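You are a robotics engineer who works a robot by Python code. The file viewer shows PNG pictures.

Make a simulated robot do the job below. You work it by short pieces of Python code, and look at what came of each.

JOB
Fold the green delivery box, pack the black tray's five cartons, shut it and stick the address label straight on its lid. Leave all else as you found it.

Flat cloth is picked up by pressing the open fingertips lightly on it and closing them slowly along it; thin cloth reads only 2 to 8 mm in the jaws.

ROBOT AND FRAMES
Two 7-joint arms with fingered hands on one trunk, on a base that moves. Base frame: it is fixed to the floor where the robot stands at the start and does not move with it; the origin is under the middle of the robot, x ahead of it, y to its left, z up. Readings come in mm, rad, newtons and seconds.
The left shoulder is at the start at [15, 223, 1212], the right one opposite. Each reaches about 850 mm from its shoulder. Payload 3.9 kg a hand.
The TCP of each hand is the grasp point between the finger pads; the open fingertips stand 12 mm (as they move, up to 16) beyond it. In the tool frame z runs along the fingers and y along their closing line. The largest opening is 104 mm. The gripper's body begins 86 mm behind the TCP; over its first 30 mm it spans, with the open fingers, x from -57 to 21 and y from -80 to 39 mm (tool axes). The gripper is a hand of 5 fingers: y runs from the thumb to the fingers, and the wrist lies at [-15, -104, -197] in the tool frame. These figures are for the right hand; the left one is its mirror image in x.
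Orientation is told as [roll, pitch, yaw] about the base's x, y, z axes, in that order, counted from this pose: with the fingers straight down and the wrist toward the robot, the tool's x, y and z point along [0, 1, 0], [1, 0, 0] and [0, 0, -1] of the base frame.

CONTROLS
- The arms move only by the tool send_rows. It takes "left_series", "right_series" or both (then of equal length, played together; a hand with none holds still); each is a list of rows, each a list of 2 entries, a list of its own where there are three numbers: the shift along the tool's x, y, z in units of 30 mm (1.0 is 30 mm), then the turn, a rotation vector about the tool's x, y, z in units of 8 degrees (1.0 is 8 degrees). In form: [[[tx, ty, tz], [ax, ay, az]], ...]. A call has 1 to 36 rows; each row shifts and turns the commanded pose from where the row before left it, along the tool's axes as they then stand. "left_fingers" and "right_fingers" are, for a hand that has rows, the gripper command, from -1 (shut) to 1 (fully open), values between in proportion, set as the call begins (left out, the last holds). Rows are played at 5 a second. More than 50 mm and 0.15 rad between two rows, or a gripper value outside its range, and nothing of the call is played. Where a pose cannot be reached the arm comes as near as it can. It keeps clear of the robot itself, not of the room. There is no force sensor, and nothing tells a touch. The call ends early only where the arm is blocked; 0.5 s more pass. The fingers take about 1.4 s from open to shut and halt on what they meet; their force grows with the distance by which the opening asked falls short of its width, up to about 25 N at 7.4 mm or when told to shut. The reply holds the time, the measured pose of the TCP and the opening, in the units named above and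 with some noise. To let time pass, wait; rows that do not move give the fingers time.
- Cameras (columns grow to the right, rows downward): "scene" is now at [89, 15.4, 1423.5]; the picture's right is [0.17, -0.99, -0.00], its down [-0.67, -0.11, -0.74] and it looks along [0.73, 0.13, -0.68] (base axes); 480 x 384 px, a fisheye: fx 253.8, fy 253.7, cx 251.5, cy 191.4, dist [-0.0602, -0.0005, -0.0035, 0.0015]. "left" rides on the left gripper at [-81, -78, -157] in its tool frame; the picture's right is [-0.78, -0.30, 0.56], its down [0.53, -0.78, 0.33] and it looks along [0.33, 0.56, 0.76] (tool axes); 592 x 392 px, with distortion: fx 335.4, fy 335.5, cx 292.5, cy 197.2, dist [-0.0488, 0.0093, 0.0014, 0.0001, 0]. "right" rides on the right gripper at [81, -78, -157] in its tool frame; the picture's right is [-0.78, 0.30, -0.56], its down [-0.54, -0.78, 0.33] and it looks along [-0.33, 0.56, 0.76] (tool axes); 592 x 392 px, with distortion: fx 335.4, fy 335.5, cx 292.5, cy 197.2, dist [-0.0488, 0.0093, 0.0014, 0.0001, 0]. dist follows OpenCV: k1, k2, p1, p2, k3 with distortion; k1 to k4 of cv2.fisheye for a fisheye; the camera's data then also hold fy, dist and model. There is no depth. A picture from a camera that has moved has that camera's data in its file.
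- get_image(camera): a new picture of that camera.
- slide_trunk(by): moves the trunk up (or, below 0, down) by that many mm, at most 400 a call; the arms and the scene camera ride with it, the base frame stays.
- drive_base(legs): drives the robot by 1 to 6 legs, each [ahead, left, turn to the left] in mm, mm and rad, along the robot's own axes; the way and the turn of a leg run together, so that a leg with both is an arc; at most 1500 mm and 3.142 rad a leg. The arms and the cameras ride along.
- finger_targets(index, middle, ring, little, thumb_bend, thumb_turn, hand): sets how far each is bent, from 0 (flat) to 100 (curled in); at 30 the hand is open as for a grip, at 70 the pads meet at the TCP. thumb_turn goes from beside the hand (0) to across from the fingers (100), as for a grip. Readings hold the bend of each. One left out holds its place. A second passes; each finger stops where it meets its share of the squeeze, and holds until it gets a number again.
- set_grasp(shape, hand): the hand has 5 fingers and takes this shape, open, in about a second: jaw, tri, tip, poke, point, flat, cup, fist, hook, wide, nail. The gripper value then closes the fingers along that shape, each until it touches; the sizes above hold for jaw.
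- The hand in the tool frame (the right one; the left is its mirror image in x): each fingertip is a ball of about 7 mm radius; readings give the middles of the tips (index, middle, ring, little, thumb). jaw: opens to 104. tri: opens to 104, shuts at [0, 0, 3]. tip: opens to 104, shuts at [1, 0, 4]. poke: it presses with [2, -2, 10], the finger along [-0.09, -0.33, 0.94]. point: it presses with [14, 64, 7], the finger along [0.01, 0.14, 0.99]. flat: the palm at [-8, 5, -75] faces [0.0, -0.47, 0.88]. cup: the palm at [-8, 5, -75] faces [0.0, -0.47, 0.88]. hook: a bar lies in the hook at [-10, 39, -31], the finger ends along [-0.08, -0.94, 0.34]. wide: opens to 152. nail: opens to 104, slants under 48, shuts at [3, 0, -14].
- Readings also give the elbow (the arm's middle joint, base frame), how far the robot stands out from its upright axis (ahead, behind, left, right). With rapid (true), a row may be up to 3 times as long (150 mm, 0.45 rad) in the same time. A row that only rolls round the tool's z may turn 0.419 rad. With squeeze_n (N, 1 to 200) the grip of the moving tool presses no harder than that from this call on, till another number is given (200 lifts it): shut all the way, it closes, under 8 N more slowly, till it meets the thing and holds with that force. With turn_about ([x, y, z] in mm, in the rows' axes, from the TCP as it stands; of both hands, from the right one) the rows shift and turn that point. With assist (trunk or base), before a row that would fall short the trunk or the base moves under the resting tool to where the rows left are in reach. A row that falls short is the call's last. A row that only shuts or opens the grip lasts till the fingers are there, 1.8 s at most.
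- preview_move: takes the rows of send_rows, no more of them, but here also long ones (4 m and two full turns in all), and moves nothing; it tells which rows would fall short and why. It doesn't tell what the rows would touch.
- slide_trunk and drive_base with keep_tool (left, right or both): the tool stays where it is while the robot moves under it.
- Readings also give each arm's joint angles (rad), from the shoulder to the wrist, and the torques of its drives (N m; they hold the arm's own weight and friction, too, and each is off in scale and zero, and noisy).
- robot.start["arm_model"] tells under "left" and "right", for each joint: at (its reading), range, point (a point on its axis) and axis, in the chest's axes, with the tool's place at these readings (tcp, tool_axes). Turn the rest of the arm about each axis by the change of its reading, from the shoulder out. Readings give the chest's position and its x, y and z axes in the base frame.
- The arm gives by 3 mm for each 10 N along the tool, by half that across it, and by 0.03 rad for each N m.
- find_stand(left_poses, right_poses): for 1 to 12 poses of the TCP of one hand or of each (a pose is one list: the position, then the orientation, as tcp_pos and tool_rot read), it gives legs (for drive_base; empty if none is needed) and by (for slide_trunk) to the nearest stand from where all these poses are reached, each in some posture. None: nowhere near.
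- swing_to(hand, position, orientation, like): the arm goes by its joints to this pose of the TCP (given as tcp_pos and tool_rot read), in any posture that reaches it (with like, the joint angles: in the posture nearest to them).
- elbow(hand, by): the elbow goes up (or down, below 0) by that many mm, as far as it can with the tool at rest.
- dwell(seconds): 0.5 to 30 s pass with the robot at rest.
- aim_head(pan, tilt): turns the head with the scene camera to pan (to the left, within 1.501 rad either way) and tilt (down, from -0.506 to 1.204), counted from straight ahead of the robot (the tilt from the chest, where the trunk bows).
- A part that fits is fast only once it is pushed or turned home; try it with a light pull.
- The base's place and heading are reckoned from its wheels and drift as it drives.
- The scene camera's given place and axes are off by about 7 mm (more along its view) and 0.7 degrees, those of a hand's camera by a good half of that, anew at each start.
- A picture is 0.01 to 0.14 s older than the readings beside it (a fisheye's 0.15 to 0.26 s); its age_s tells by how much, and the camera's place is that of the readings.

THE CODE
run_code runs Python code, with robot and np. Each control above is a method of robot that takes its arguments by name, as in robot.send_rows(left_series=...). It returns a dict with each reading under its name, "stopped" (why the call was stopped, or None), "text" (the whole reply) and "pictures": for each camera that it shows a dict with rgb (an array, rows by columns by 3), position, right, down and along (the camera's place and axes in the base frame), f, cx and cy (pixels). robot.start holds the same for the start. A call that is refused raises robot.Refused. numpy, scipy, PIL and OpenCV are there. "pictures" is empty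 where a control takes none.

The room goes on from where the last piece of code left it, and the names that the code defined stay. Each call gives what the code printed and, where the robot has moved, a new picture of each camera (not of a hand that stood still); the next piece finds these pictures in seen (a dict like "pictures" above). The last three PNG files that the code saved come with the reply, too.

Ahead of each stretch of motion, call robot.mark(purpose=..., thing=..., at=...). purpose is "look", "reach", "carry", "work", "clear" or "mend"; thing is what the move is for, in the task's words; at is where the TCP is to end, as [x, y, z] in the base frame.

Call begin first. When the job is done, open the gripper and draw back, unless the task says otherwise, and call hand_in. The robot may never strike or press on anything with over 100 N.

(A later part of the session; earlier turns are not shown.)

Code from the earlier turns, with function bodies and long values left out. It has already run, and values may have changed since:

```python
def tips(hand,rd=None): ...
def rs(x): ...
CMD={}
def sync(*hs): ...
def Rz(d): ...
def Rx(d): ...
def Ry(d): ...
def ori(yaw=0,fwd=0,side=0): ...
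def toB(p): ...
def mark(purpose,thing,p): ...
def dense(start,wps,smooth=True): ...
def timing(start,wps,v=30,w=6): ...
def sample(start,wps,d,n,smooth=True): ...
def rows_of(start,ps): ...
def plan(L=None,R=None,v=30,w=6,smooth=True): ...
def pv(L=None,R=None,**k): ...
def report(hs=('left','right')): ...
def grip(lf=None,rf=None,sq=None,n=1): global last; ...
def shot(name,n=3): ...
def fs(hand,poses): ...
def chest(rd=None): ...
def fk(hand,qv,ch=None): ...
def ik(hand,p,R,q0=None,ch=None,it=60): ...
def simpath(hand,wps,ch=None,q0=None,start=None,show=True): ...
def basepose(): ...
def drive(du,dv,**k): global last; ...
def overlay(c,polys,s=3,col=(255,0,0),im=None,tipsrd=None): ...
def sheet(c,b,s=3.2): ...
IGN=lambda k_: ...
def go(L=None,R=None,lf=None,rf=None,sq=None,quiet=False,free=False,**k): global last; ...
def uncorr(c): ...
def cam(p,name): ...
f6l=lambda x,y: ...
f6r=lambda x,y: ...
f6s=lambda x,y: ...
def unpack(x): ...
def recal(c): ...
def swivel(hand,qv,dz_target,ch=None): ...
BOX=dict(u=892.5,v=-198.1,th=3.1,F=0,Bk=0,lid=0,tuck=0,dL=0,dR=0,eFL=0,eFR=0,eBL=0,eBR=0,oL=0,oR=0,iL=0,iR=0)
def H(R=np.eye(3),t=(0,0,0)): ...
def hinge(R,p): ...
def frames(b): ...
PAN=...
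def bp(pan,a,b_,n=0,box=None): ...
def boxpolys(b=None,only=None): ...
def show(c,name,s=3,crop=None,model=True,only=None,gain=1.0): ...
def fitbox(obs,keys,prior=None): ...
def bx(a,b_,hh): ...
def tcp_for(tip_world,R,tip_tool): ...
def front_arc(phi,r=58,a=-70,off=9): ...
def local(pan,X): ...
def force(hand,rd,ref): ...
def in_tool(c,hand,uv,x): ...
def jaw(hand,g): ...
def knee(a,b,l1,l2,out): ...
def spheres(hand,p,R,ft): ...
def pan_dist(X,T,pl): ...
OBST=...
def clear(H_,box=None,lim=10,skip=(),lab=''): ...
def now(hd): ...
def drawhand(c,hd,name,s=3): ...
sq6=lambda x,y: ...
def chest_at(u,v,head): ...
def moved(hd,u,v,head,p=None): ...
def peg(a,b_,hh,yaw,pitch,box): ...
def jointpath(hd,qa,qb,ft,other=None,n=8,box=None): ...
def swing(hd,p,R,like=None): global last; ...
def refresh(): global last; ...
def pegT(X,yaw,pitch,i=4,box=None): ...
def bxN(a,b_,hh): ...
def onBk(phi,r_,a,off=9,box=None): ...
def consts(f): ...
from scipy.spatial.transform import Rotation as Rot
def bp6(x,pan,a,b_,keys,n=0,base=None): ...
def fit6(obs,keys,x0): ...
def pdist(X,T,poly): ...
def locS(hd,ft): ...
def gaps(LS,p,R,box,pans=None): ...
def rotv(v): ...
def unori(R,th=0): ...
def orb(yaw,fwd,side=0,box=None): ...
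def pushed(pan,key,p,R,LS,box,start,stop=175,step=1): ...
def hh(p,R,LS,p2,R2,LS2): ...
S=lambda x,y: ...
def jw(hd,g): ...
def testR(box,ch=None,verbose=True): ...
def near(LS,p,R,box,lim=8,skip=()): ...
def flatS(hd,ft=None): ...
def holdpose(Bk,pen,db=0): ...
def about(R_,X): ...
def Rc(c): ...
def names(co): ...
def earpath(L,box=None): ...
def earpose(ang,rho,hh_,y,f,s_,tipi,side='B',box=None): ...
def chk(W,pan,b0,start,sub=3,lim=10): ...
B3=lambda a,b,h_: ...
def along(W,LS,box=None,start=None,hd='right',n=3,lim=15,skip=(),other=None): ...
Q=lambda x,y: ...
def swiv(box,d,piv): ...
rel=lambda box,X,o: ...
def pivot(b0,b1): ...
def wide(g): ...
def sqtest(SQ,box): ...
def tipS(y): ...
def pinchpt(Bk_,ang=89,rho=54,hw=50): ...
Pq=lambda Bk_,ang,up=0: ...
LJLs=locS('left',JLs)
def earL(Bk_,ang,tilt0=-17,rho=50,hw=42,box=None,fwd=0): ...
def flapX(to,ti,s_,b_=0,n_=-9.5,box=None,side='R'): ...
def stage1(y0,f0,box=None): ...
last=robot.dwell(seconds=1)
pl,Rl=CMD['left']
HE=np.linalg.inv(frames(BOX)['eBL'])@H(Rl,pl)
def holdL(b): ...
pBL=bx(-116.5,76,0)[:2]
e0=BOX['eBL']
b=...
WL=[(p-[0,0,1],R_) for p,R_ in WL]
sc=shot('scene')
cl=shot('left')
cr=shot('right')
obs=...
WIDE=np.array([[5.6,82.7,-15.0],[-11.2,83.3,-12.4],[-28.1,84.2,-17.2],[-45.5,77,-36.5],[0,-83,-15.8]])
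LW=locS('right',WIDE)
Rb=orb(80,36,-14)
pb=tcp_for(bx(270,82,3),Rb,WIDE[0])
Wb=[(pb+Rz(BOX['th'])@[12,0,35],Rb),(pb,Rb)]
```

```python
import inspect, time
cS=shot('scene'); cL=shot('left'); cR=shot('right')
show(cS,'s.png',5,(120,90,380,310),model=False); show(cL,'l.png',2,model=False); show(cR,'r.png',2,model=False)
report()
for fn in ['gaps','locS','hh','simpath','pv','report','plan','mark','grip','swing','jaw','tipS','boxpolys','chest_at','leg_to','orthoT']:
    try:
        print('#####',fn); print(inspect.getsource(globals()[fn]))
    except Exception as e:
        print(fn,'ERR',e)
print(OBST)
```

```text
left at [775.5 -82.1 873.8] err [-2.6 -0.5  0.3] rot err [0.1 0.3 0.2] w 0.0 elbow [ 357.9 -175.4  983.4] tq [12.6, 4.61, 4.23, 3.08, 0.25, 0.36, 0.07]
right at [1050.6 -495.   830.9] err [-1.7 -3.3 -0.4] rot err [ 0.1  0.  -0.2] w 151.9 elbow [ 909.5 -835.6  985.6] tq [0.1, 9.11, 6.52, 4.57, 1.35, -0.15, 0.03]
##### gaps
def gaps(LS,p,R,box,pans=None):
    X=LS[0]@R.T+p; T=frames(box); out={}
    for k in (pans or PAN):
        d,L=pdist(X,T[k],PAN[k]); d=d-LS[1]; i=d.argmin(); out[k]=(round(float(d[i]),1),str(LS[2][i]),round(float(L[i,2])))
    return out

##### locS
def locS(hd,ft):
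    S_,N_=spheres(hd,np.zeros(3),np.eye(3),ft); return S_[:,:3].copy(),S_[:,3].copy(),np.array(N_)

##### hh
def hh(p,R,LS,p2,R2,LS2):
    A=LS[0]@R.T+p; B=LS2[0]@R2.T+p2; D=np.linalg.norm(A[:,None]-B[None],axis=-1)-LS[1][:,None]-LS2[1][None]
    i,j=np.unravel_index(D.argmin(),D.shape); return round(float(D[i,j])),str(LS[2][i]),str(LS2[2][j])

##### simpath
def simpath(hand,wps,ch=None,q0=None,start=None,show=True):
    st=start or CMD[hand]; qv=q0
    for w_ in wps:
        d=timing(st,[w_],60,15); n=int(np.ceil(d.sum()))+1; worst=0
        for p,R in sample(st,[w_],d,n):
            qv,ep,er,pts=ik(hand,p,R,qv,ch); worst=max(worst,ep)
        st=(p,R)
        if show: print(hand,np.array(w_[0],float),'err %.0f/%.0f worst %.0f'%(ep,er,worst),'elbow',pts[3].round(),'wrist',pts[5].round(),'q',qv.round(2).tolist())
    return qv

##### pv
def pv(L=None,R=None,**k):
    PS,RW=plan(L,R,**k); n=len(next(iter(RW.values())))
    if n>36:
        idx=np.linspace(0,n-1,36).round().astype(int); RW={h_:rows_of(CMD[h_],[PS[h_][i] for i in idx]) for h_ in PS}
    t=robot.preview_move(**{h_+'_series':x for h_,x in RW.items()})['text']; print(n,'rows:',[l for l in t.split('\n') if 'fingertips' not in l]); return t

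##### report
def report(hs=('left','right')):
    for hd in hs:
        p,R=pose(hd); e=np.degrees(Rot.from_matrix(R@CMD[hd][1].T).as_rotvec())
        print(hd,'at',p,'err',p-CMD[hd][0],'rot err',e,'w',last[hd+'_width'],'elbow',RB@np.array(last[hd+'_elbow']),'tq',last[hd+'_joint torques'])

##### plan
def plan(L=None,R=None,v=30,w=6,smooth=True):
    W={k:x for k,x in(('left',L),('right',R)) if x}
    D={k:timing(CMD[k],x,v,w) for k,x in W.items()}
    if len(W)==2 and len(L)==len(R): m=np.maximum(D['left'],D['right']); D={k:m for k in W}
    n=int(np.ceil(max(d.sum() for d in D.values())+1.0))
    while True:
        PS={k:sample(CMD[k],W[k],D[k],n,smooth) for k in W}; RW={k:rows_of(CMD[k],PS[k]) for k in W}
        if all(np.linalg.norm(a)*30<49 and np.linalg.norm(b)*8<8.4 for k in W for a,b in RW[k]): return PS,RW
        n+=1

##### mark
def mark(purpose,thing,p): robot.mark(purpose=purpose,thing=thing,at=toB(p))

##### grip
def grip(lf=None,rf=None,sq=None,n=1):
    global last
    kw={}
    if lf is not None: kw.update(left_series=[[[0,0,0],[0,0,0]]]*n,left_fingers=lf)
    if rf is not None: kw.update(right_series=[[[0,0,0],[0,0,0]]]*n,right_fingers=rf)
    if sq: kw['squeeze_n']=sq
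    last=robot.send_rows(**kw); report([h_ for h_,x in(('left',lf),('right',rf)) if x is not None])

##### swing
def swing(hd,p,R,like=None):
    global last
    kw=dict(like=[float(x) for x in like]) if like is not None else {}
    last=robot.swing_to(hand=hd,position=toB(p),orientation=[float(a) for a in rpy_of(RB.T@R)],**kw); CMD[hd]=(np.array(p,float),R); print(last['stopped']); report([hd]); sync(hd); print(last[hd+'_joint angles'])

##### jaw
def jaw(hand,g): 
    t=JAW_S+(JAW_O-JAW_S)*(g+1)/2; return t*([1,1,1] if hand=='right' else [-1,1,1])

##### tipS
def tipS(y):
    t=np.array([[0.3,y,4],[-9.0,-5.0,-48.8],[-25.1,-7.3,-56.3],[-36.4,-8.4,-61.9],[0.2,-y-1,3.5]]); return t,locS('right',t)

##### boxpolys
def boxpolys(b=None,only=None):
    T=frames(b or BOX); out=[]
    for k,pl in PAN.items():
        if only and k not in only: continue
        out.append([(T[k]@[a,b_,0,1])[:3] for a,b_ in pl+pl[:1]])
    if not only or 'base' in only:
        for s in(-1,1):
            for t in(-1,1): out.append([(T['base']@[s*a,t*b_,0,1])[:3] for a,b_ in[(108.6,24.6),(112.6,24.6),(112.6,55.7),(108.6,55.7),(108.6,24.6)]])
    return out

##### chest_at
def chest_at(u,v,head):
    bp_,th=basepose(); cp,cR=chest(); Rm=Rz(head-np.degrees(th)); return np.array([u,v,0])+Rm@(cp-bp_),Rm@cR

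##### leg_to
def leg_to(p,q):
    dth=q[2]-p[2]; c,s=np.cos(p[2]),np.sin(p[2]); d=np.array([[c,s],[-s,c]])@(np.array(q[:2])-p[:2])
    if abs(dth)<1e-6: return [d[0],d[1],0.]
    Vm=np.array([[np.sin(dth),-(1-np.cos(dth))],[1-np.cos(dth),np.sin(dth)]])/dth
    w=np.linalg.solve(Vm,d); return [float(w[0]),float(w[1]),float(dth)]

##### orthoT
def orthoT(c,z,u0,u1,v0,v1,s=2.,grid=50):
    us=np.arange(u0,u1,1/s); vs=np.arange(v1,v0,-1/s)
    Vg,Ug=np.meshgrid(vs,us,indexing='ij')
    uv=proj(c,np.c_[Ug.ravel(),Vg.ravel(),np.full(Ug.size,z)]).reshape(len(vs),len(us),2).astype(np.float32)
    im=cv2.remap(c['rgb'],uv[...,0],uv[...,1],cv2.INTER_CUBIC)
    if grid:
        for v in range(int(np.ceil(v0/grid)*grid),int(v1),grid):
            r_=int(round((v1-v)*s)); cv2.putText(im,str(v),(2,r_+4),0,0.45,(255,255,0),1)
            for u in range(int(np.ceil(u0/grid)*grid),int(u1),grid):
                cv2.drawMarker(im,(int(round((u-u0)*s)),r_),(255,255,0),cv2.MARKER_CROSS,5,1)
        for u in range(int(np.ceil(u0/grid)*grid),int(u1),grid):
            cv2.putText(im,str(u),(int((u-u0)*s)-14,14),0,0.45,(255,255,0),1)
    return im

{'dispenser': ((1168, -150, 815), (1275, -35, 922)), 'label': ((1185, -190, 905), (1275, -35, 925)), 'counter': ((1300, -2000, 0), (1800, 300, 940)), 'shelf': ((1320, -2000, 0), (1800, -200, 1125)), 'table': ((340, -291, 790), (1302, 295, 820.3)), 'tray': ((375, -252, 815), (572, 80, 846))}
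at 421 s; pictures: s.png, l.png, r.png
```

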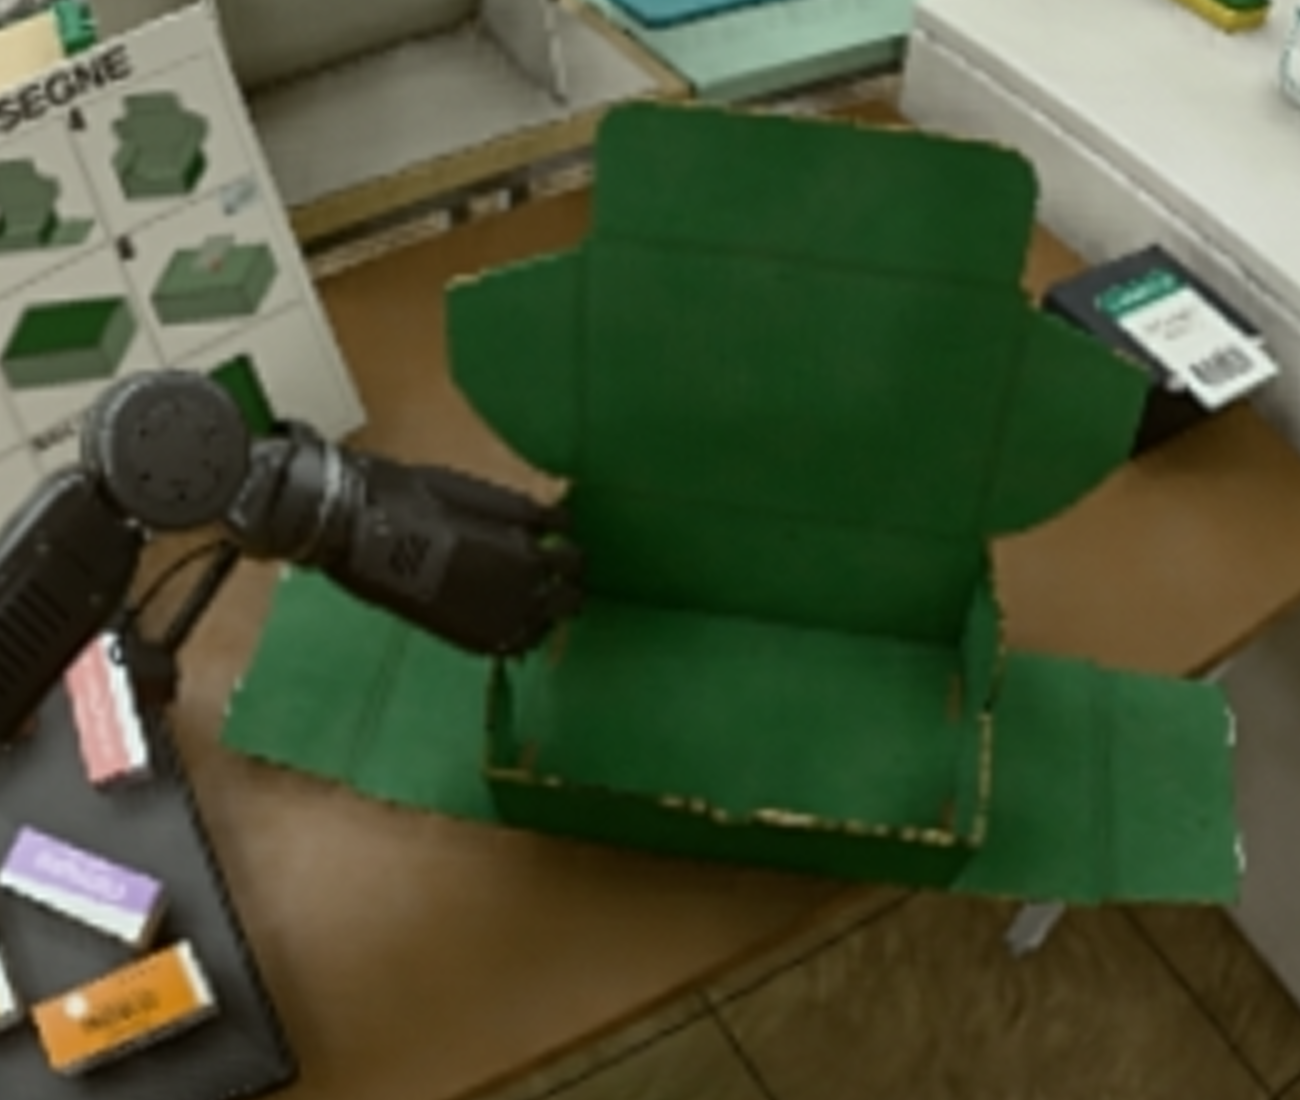

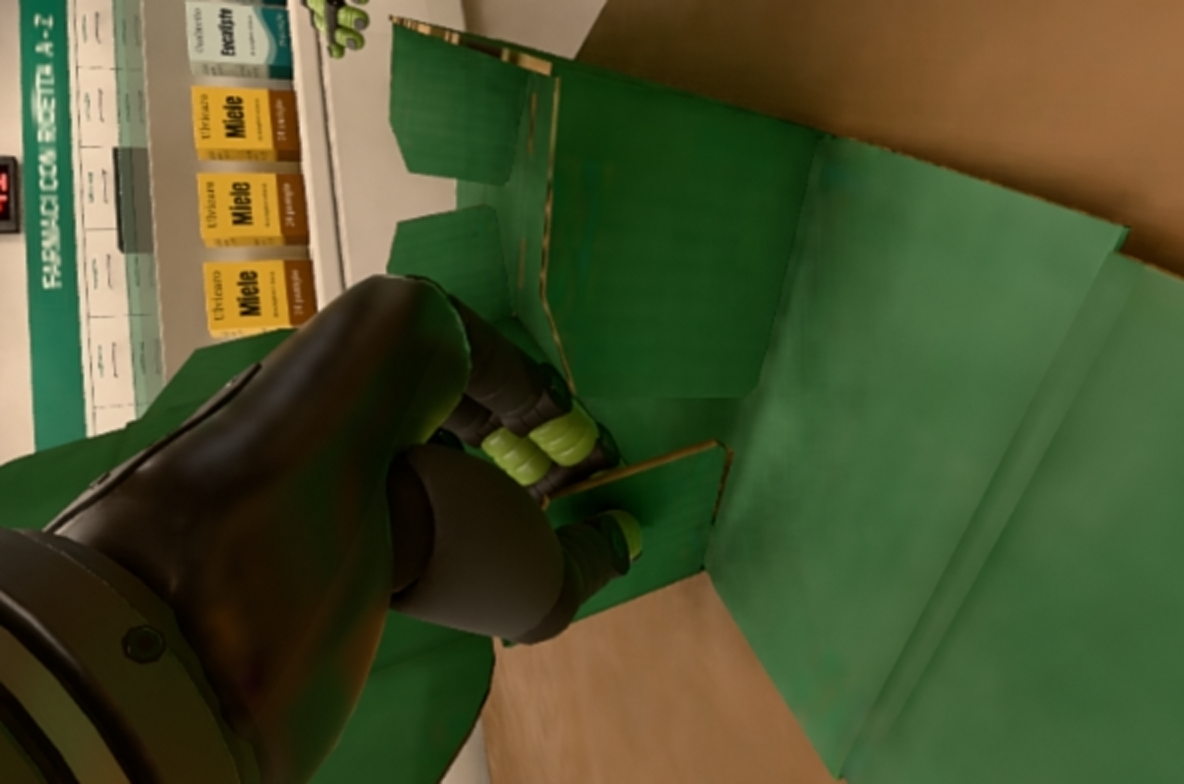

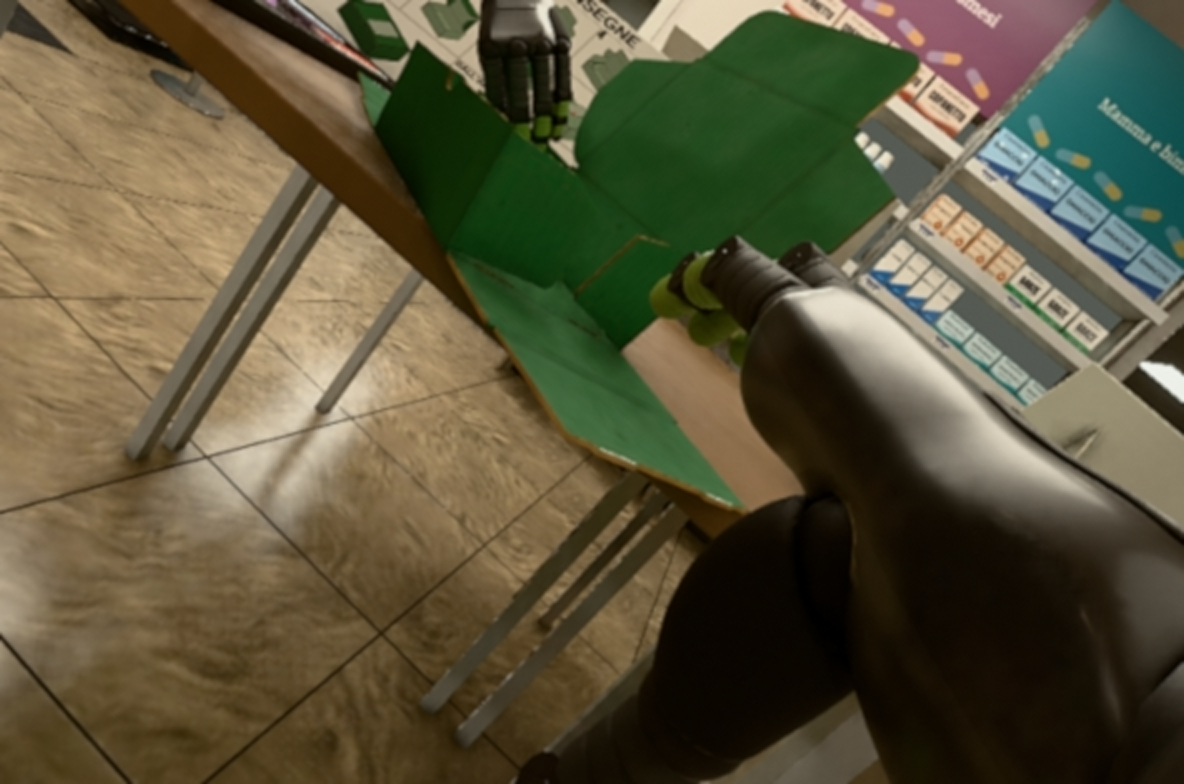

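```python
print('hold err',holdL(BOX)[0]-CMD['left'][0], np.degrees(Rot.from_matrix(holdL(BOX)[1]@CMD['left'][1].T).as_rotvec()))
for bk,e in((78,80),(78,100),(78,115),(78,128),(84,115),(89,105),(89,115),(89,128),(91.5,115),(91.5,128)):
    b=dict(BOX,Bk=bk,eBL=e); p,R_=holdL(b)
    print(bk,e,local('base',p).round(),np.round(unori(R_,BOX['th'])),near(LJLs,p,R_,b,14,skip=('eBL',)),'tip',local('base',bp('eBL',-184,78,0,b)).round(),'wrist',(p+R_@[15,-104,-197]).round())
W=[holdL(dict(BOX,Bk=bk,eBL=e)) for bk,e in((78,95),(78,110),(79,122),(89,122))]
simpath('left',W,q0=last['left_joint angles']); pv(L=W);
```

```text
hold err [-1.1 -1.7 -0. ] [ 0.1 -1.7  2. ]
78 80 [-121.   31.   52.] [-110.    0.   41.] {'eFL': (9.6, 'Ip')} tip [-127.    9.   16.] wrist [ 623.  -53. 1032.]
78 100 [-102.   32.   51.] [-90.  -4.  40.] {'eFL': (10.8, 'Tp')} tip [-102.    9.   16.] wrist [ 647. -124. 1041.]
78 115 [-89.  37.  50.] [-75.  -7.  41.] {} tip [-85.  15.  15.] wrist [ 680. -169. 1043.]
78 128 [-79.  44.  49.] [-62. -10.  42.] {'Bk': (13.3, 'Ltip'), 'lid': (13.2, 'Ltip')} tip [-72.  23.  13.] wrist [ 718. -201. 1043.]
84 115 [-89.  32.  46.] [-75.  -6.  46.] {'eFL': (12.4, 'Tp')} tip [-85.  14.   9.] wrist [ 666. -186. 1024.]
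89 105 [-98.  25.  42.] [-84.  -4.  51.] {'eFL': (-6.4, 'Tp')} tip [-97.   9.   3.] wrist [ 632. -170. 1006.]
89 115 [-89.  28.  42.] [-74.  -4.  51.] {'eFL': (9.2, 'Tp')} tip [-85.  13.   3.] wrist [ 655. -199. 1006.]
89 128 [-79.  35.  42.] [-61.  -4.  51.] {'Bk': (13.3, 'Ltip'), 'lid': (13.2, 'Ltip')} tip [-72.  21.   3.] wrist [ 693. -231. 1006.]
91.5 115 [-89.  27.  40.] [-74.  -4.  54.] {'eFL': (8.7, 'Tp')} tip [-85.  13.   0.] wrist [ 650. -205.  997.]
91.5 128 [-79.  34.  40.] [-61.  -3.  54.] {'Bk': (13.3, 'Ltip'), 'lid': (13.2, 'Ltip')} tip [-72.  21.   1.] wrist [ 688. -237.  997.]
left [787.9 -92.1 873.6] err 0/0 worst 0 elbow [ 357. -195.  970.] wrist [ 638. -106. 1039.] q [0.57, 0.51, -0.74, 1.8, 1.03, -1.01, -1.35]
left [800.9 -98.  872.8] err 0/0 worst 0 elbow [ 384. -213.  952.] wrist [ 667. -155. 1043.] q [0.53, 0.4, -0.77, 1.87, 0.61, -1.09, -0.96]
left [ 811.5 -101.   871. ] err 0/0 worst 0 elbow [ 416. -235.  936.] wrist [ 697. -190. 1041.] q [0.5, 0.28, -0.8, 1.87, 0.29, -1.2, -0.75]
left [ 806.4 -107.1  864. ] err 0/0 worst 0 elbow [ 386. -261.  922.] wrist [ 674. -217. 1007.] q [0.38, 0.32, -0.82, 1.93, 0.09, -1.0, -0.71]
10 rows: ['every row is in reach']
at 421 s; pictures: scene
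```

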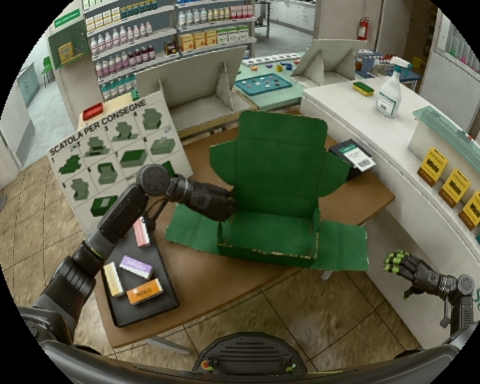

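```python
b=dict(BOX,Bk=79,eBL=113); W=[holdL(dict(BOX,Bk=78.5,eBL=97)),holdL(b)]
mark('work','back-left ear of the green box',W[-1][0])
go(L=W,v=8,w=4)
cS=shot('scene'); cR=shot('right'); cL=shot('left')
B0=dict(BOX); BOX.update(Bk=79,eBL=113)
show(cS,'s.png',5,(120,90,380,310)); show(cR,'r.png',2); show(cL,'l.png',2)
```

```text
left at [801.7 -99.8 872. ] err [-1.4 -0.3  0.1] rot err [ 0.2  0.1 -0.1] w 0.0 elbow [ 389.  -221.9  936.8] tq [10.53, 1.34, 2.9, 3.84, 0.01, 0.5, 0.11]
at 423 s; pictures: scene, left, s.png, r.png, l.png
```

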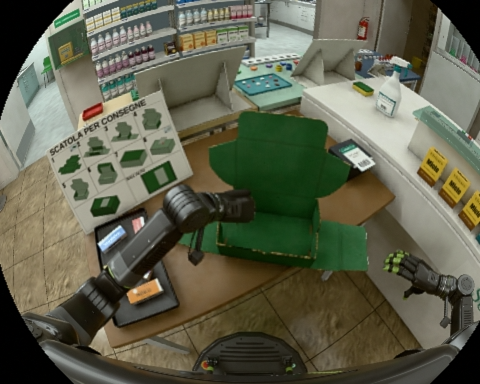

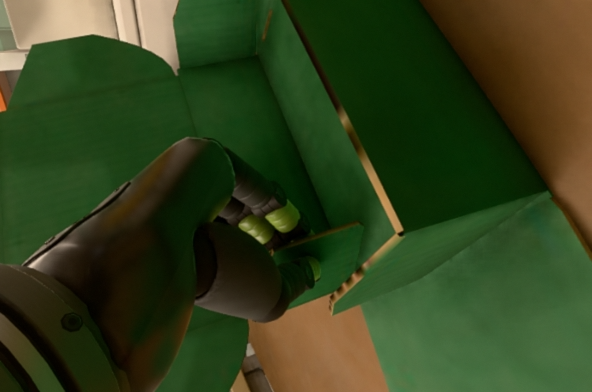

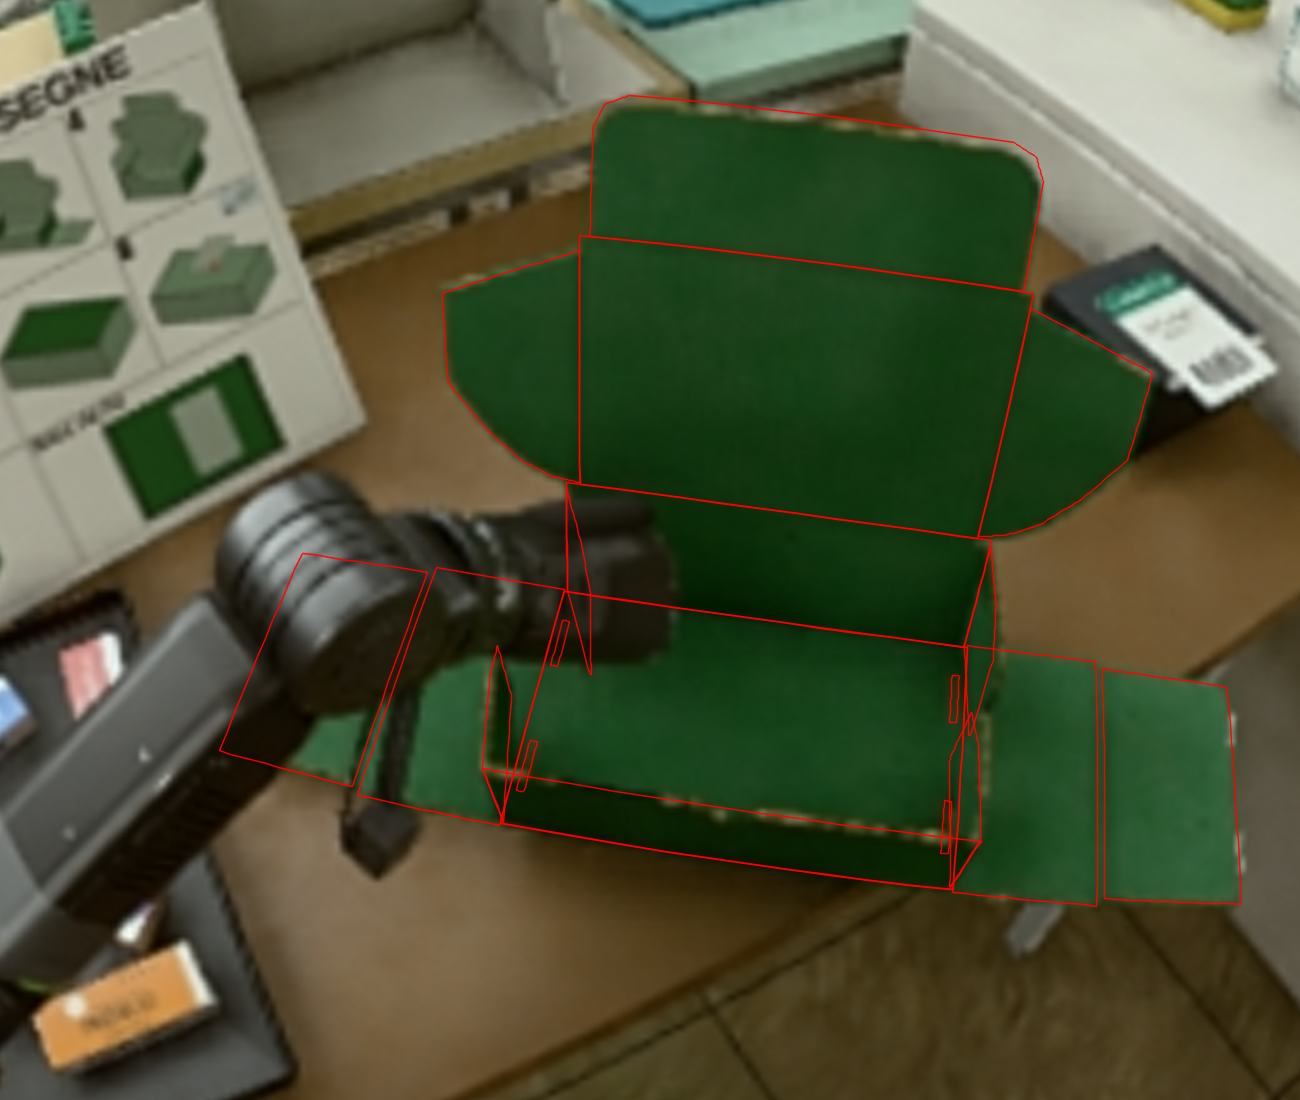

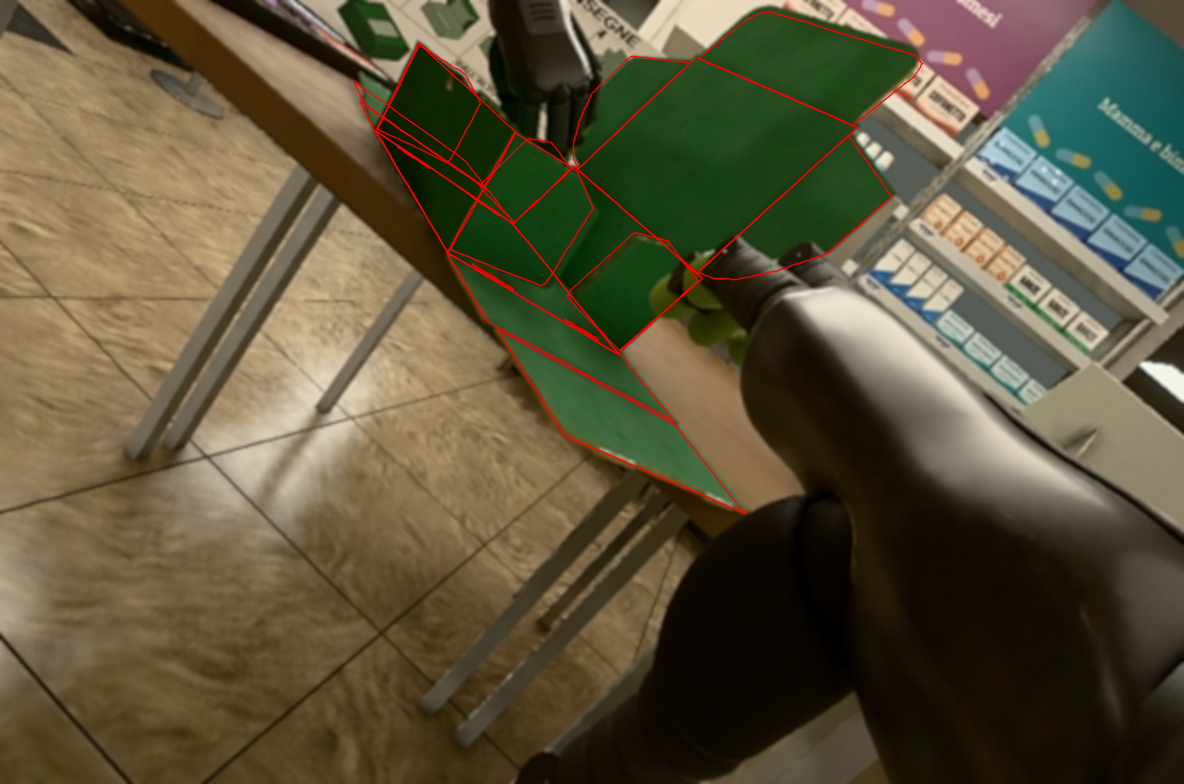

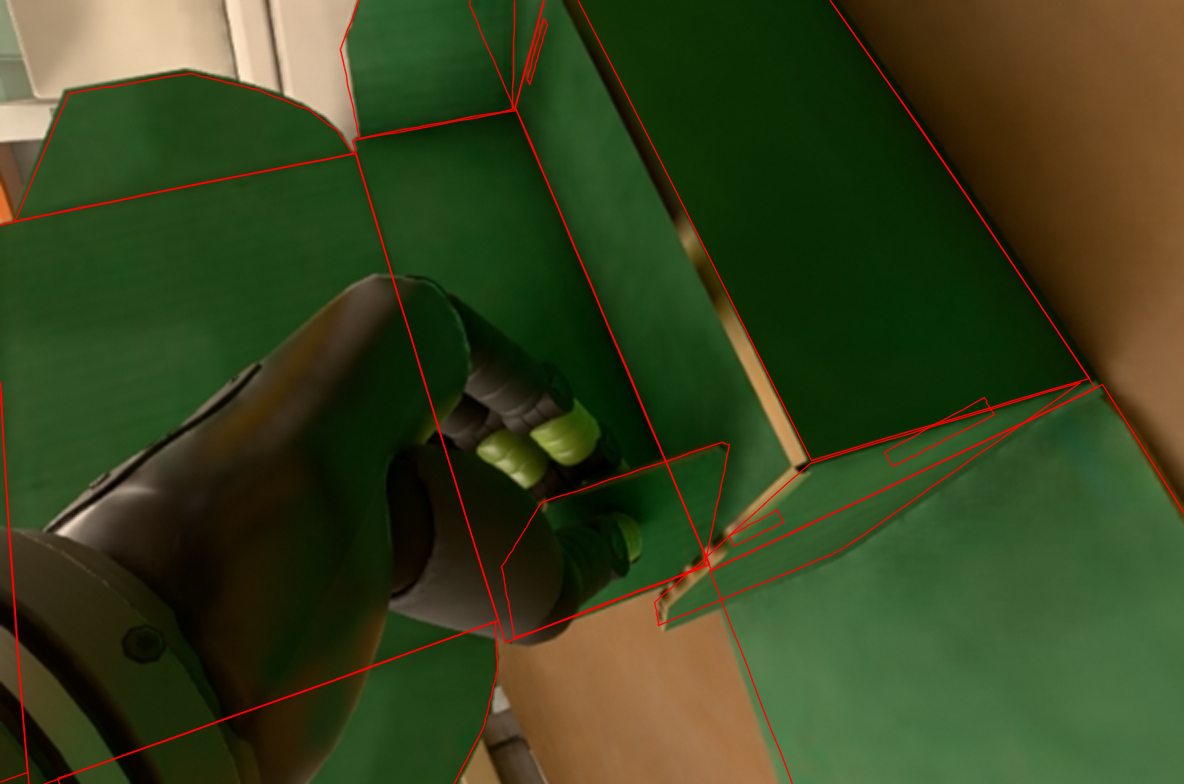

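```python
W=[holdL(dict(BOX,Bk=81,eBL=124)),holdL(dict(BOX,Bk=89,eBL=125))]
mark('work','back wall of the green box',W[-1][0])
go(L=W,v=6,w=3)
BOX.update(Bk=89,eBL=125)
cS=shot('scene'); cR=shot('right'); cL=shot('left')
show(cS,'s.png',5,(120,90,380,310)); show(cR,'r.png',2); show(cL,'l.png',2)
```

```text
left at [ 808.6 -106.4  865.4] err [-0.7  0.8  1.4] rot err [ 0.1 -0.1  0. ] w 0.7 elbow [ 401.1 -269.9  914.7] tq [8.92, 0.99, 2.28, 4.69, -0.2, 0.74, 0.14]
at 425 s; pictures: scene, left, s.png, r.png, l.png
```

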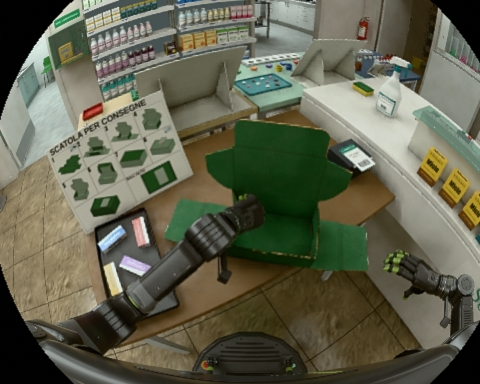

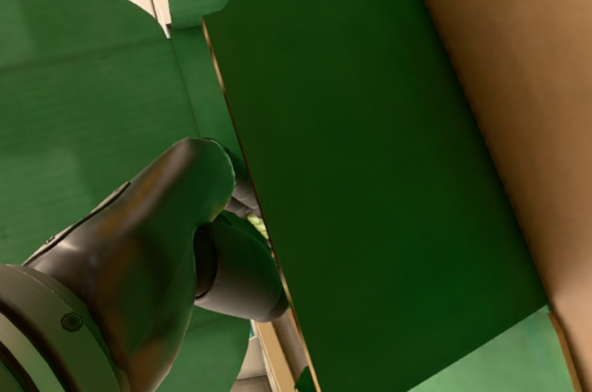

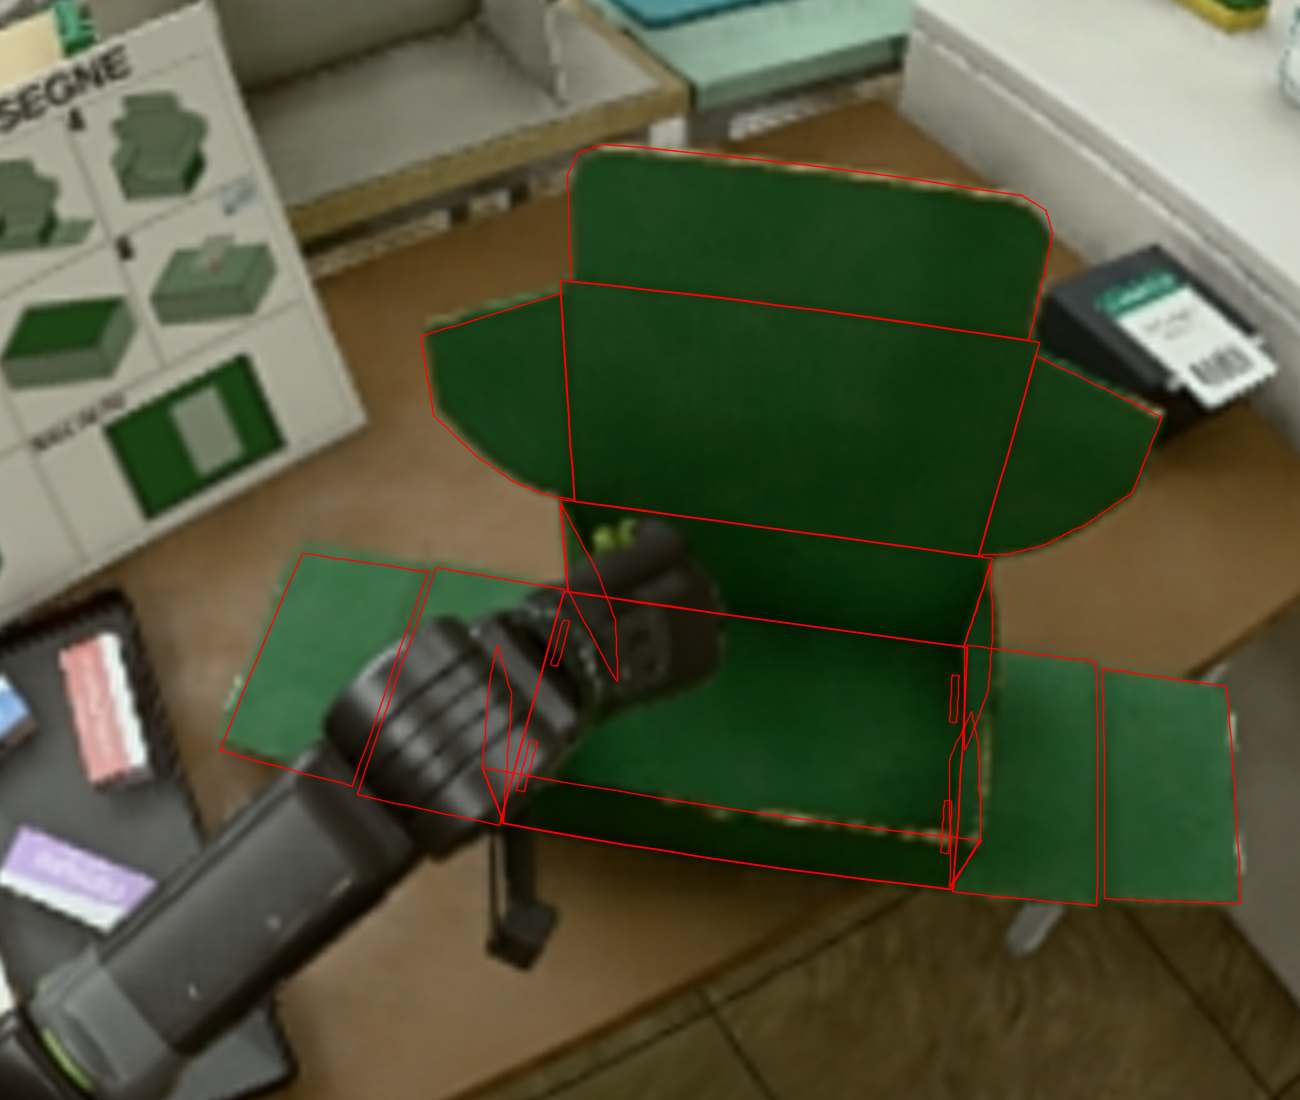

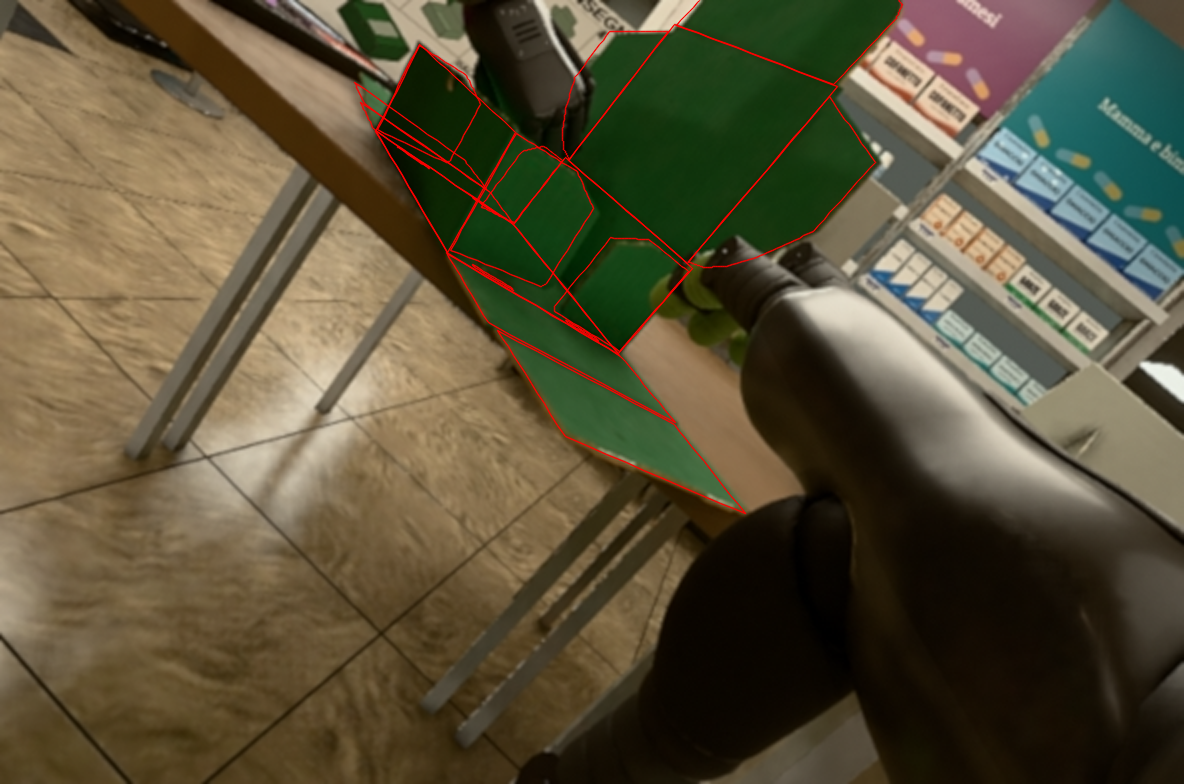

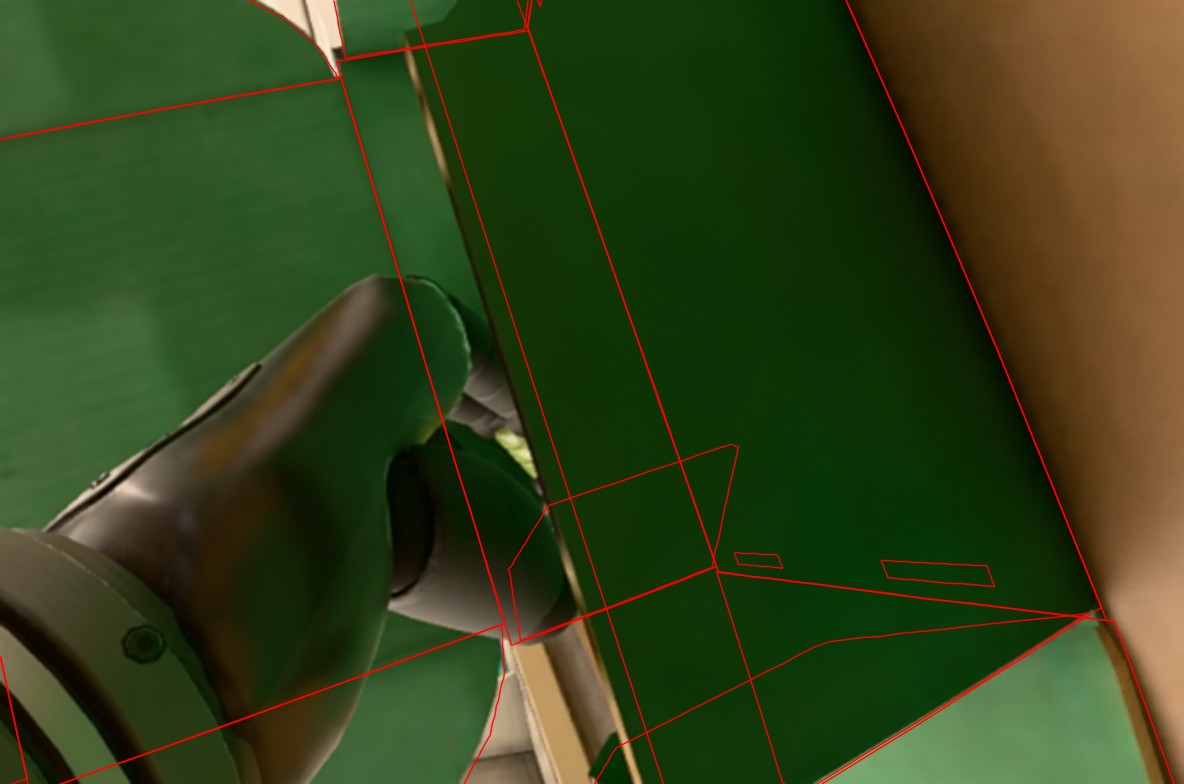

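```python
BOX.update(eFR=89,eBR=86)
W=stage1(62,38)
along(W,LW,n=1,lim=12,other=(*CMD['left'],LJLs))
simpath('right',W,q0=last['right_joint angles']); pv(R=W);
print(np.round(unori(CMD['right'][1],BOX['th'])), [local('base',t).round() for t in tips('right')])
```

```text
* [ 352. -106.    9.] {} (312, 'Itip', 'palm')
* [351. -75. -75.] {} (320, 'Itip', 'Ip')
* [314. -69. -75.] {'iR': (-6.0, 'Id')} (284, 'Itip', 'Ip')
* [313. -60. -33.] {} (272, 'Itip', 'palm')
* [297. -47.   4.] {} (251, 'Itip', 'palm')
* [270. -34.  32.] {} (223, 'Itip', 'palm')
* [231. -21.  51.] {} (186, 'Mtip', 'palm')
* [200. -11.  54.] {'iR': (1.2, 'Ttip')} (155, 'Mtip', 'palm')
right [1070.9 -467.6  746.9] err 0/0 worst 0 elbow [ 917. -791.  950.] wrist [1161. -651.  838.] q [-0.33, 0.59, 0.38, 1.31, 2.07, -1.32, -1.85]
right [1046.3 -439.2  746.9] err 0/0 worst 0 elbow [ 905. -787.  942.] wrist [1137. -622.  838.] q [-0.33, 0.54, 0.34, 1.4, 2.03, -1.24, -1.8]
right [1051.6 -431.9  789.4] err 0/0 worst 0 elbow [ 929. -787.  954.] wrist [1160. -606.  878.] q [-0.31, 0.62, 0.34, 1.46, 2.06, -1.31, -1.72]
right [1047.7 -411.5  825.6] err 0/0 worst 0 elbow [ 952. -776.  961.] wrist [1174. -576.  911.] q [-0.24, 0.68, 0.29, 1.5, 2.08, -1.35, -1.64]
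right [1035.1 -383.7  853.7] err 0/0 worst 0 elbow [ 971. -756.  963.] wrist [1177. -536.  936.] q [-0.14, 0.71, 0.22, 1.53, 2.08, -1.38, -1.57]
right [1013.2 -349.4  872.5] err 0/0 worst 0 elbow [ 984. -727.  961.] wrist [1170. -488.  952.] q [-0.01, 0.71, 0.11, 1.54, 2.06, -1.4, -1.51]
right [ 995.9 -321.5  875.7] err 0/0 worst 0 elbow [ 992. -692.  957.] wrist [1166. -444.  952.] q [0.13, 0.67, -0.0, 1.48, 2.04, -1.46, -1.51]
13 rows: ['every row is in reach']
[67. 38. -0.] [array([300., -93.,  70.]), array([305., -76.,  71.]), array([313., -62.,  74.]), array([336., -52.,  85.]), array([ 421., -139.,  -30.])]
at 425 s; pictures: scene
```

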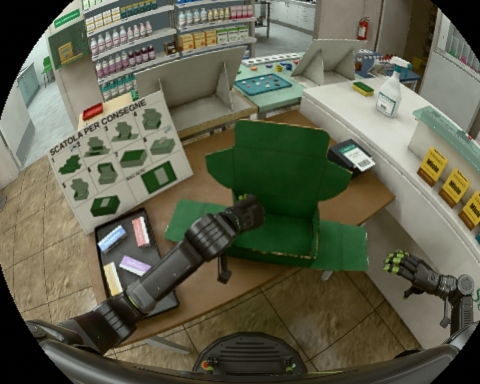

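```python
for (p,R_),(to,ti) in zip(W[2:],((10,10),(20,23),(30,38),(40,58),(48,72))):
    b=dict(BOX,oR=to,iR=ti); X=LW[0]@R_.T+p; d,L=pdist(X,frames(b)['iR'],PAN['iR']); d=d-LW[1]; i=np.argsort(d)[:4]
    print(to,ti,near(LW,p,R_,b,14),[(str(LW[2][j]),round(d[j]),L[j].round().tolist()) for j in i])
print(WIDE); print(set(map(str,LW[2])))
```

```text
10 10 {'iR': (-4.8, 'Id')} [('Id', -5, [278.0, -51.0, -4.0]), ('Id', -4, [275.0, -49.0, -4.0]), ('Id', -3, [282.0, -53.0, -3.0]), ('Id', -3, [271.0, -48.0, -5.0])]
20 23 {'iR': (-1.4, 'Itip')} [('Itip', -1, [262.0, -37.0, -6.0]), ('Id', 0, [270.0, -39.0, -8.0]), ('Id', 1, [274.0, -41.0, -9.0]), ('Mtip', 2, [263.0, -20.0, -10.0])]
30 38 {'iR': (0.0, 'Itip')} [('Itip', 0, [260.0, -29.0, -8.0]), ('Mtip', 2, [259.0, -12.0, -10.0]), ('Id', 5, [266.0, -31.0, -13.0]), ('Rtip', 5, [265.0, 4.0, -13.0])]
40 58 {'iR': (1.7, 'Mtip')} [('Mtip', 2, [258.0, -5.0, -9.0]), ('Itip', 2, [259.0, -22.0, -10.0]), ('Rtip', 6, [262.0, 12.0, -14.0]), ('Md', 10, [262.0, -6.0, -18.0])]
48 72 {'iR': (1.7, 'Mtip')} [('Mtip', 2, [258.0, 0.0, -9.0]), ('Itip', 4, [258.0, -17.0, -12.0]), ('Rtip', 6, [260.0, 17.0, -14.0]), ('Md', 10, [258.0, -0.0, -18.0])]
[[  5.6  82.7 -15. ]
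 [-11.2  83.3 -12.4]
 [-28.1  84.2 -17.2]
 [-45.5  77.  -36.5]
 [  0.  -83.  -15.8]]
{'Mp', 'Tp', 'palm', 'Md', 'Rp', 'Td', 'Rtip', 'Itip', 'Ttip', 'Rd', 'Mtip', 'wrist', 'flange', 'Ld', 'cam', 'Id', 'Ltip', 'Ip', 'Lp'}
at 425 s; pictures: none, as the robot has not moved
```

```python
pL,RL=holdL(dict(BOX,Bk=90.5)); pL=pL+[0,0,-3.5]
R0_=orb(62,38,0)
W0=[(tcp_for(bp('base',308,-45,-16),R0_,WIDE[1]),R0_),(tcp_for(bp('base',268,-32,-20),R0_,WIDE[1]),R0_,20)]
mark('reach','right side wall of the green box',W0[-1][0])
go(L=[(pL,RL)],R=W0,v=28)
mark('work','right side wall of the green box',W[3][0])
go(R=W[2:4],v=16); report(['left'])
BOX.update(Bk=90.5,oR=20,iR=23)
cS=shot('scene'); cR=shot('right')
show(cS,'s.png',5,(120,90,380,310)); show(cR,'r.png',2)
```

```text
left at [ 806.4 -108.2  862. ] err [-2.2 -0.1  2.6] rot err [ 0.1 -0.3  0. ] w 0.0 elbow [ 395.2 -276.7  912.1] tq [6.98, 1.36, 1.59, 2.29, 0.25, 0.0, 0.22]
right at [1044.1 -439.   739.6] err [-2.2  0.2 -1.3] rot err [0.1 0.1 0.1] w 151.9 elbow [ 903.4 -780.4  942.5] tq [2.76, 8.11, 4.95, 4.99, 1.32, -0.26, 0.02]
right at [1046.8 -411.7  824.7] err [-0.9 -0.1 -0.9] rot err [-0.   0.2  0.1] w 151.9 elbow [ 951.6 -772.9  964. ] tq [5.93, 9.3, 6.59, 5.12, 1.71, -0.15, 0.01]
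left at [ 807.3 -108.2  862.8] err [-1.3 -0.1  3.4] rot err [ 0.3 -0.2  0. ] w 0.0 elbow [ 395.2 -276.7  912.1] tq [4.92, 2.11, 0.58, 1.33, 0.81, -0.53, 0.34]
at 430 s; pictures: scene, right, s.png, r.png
```

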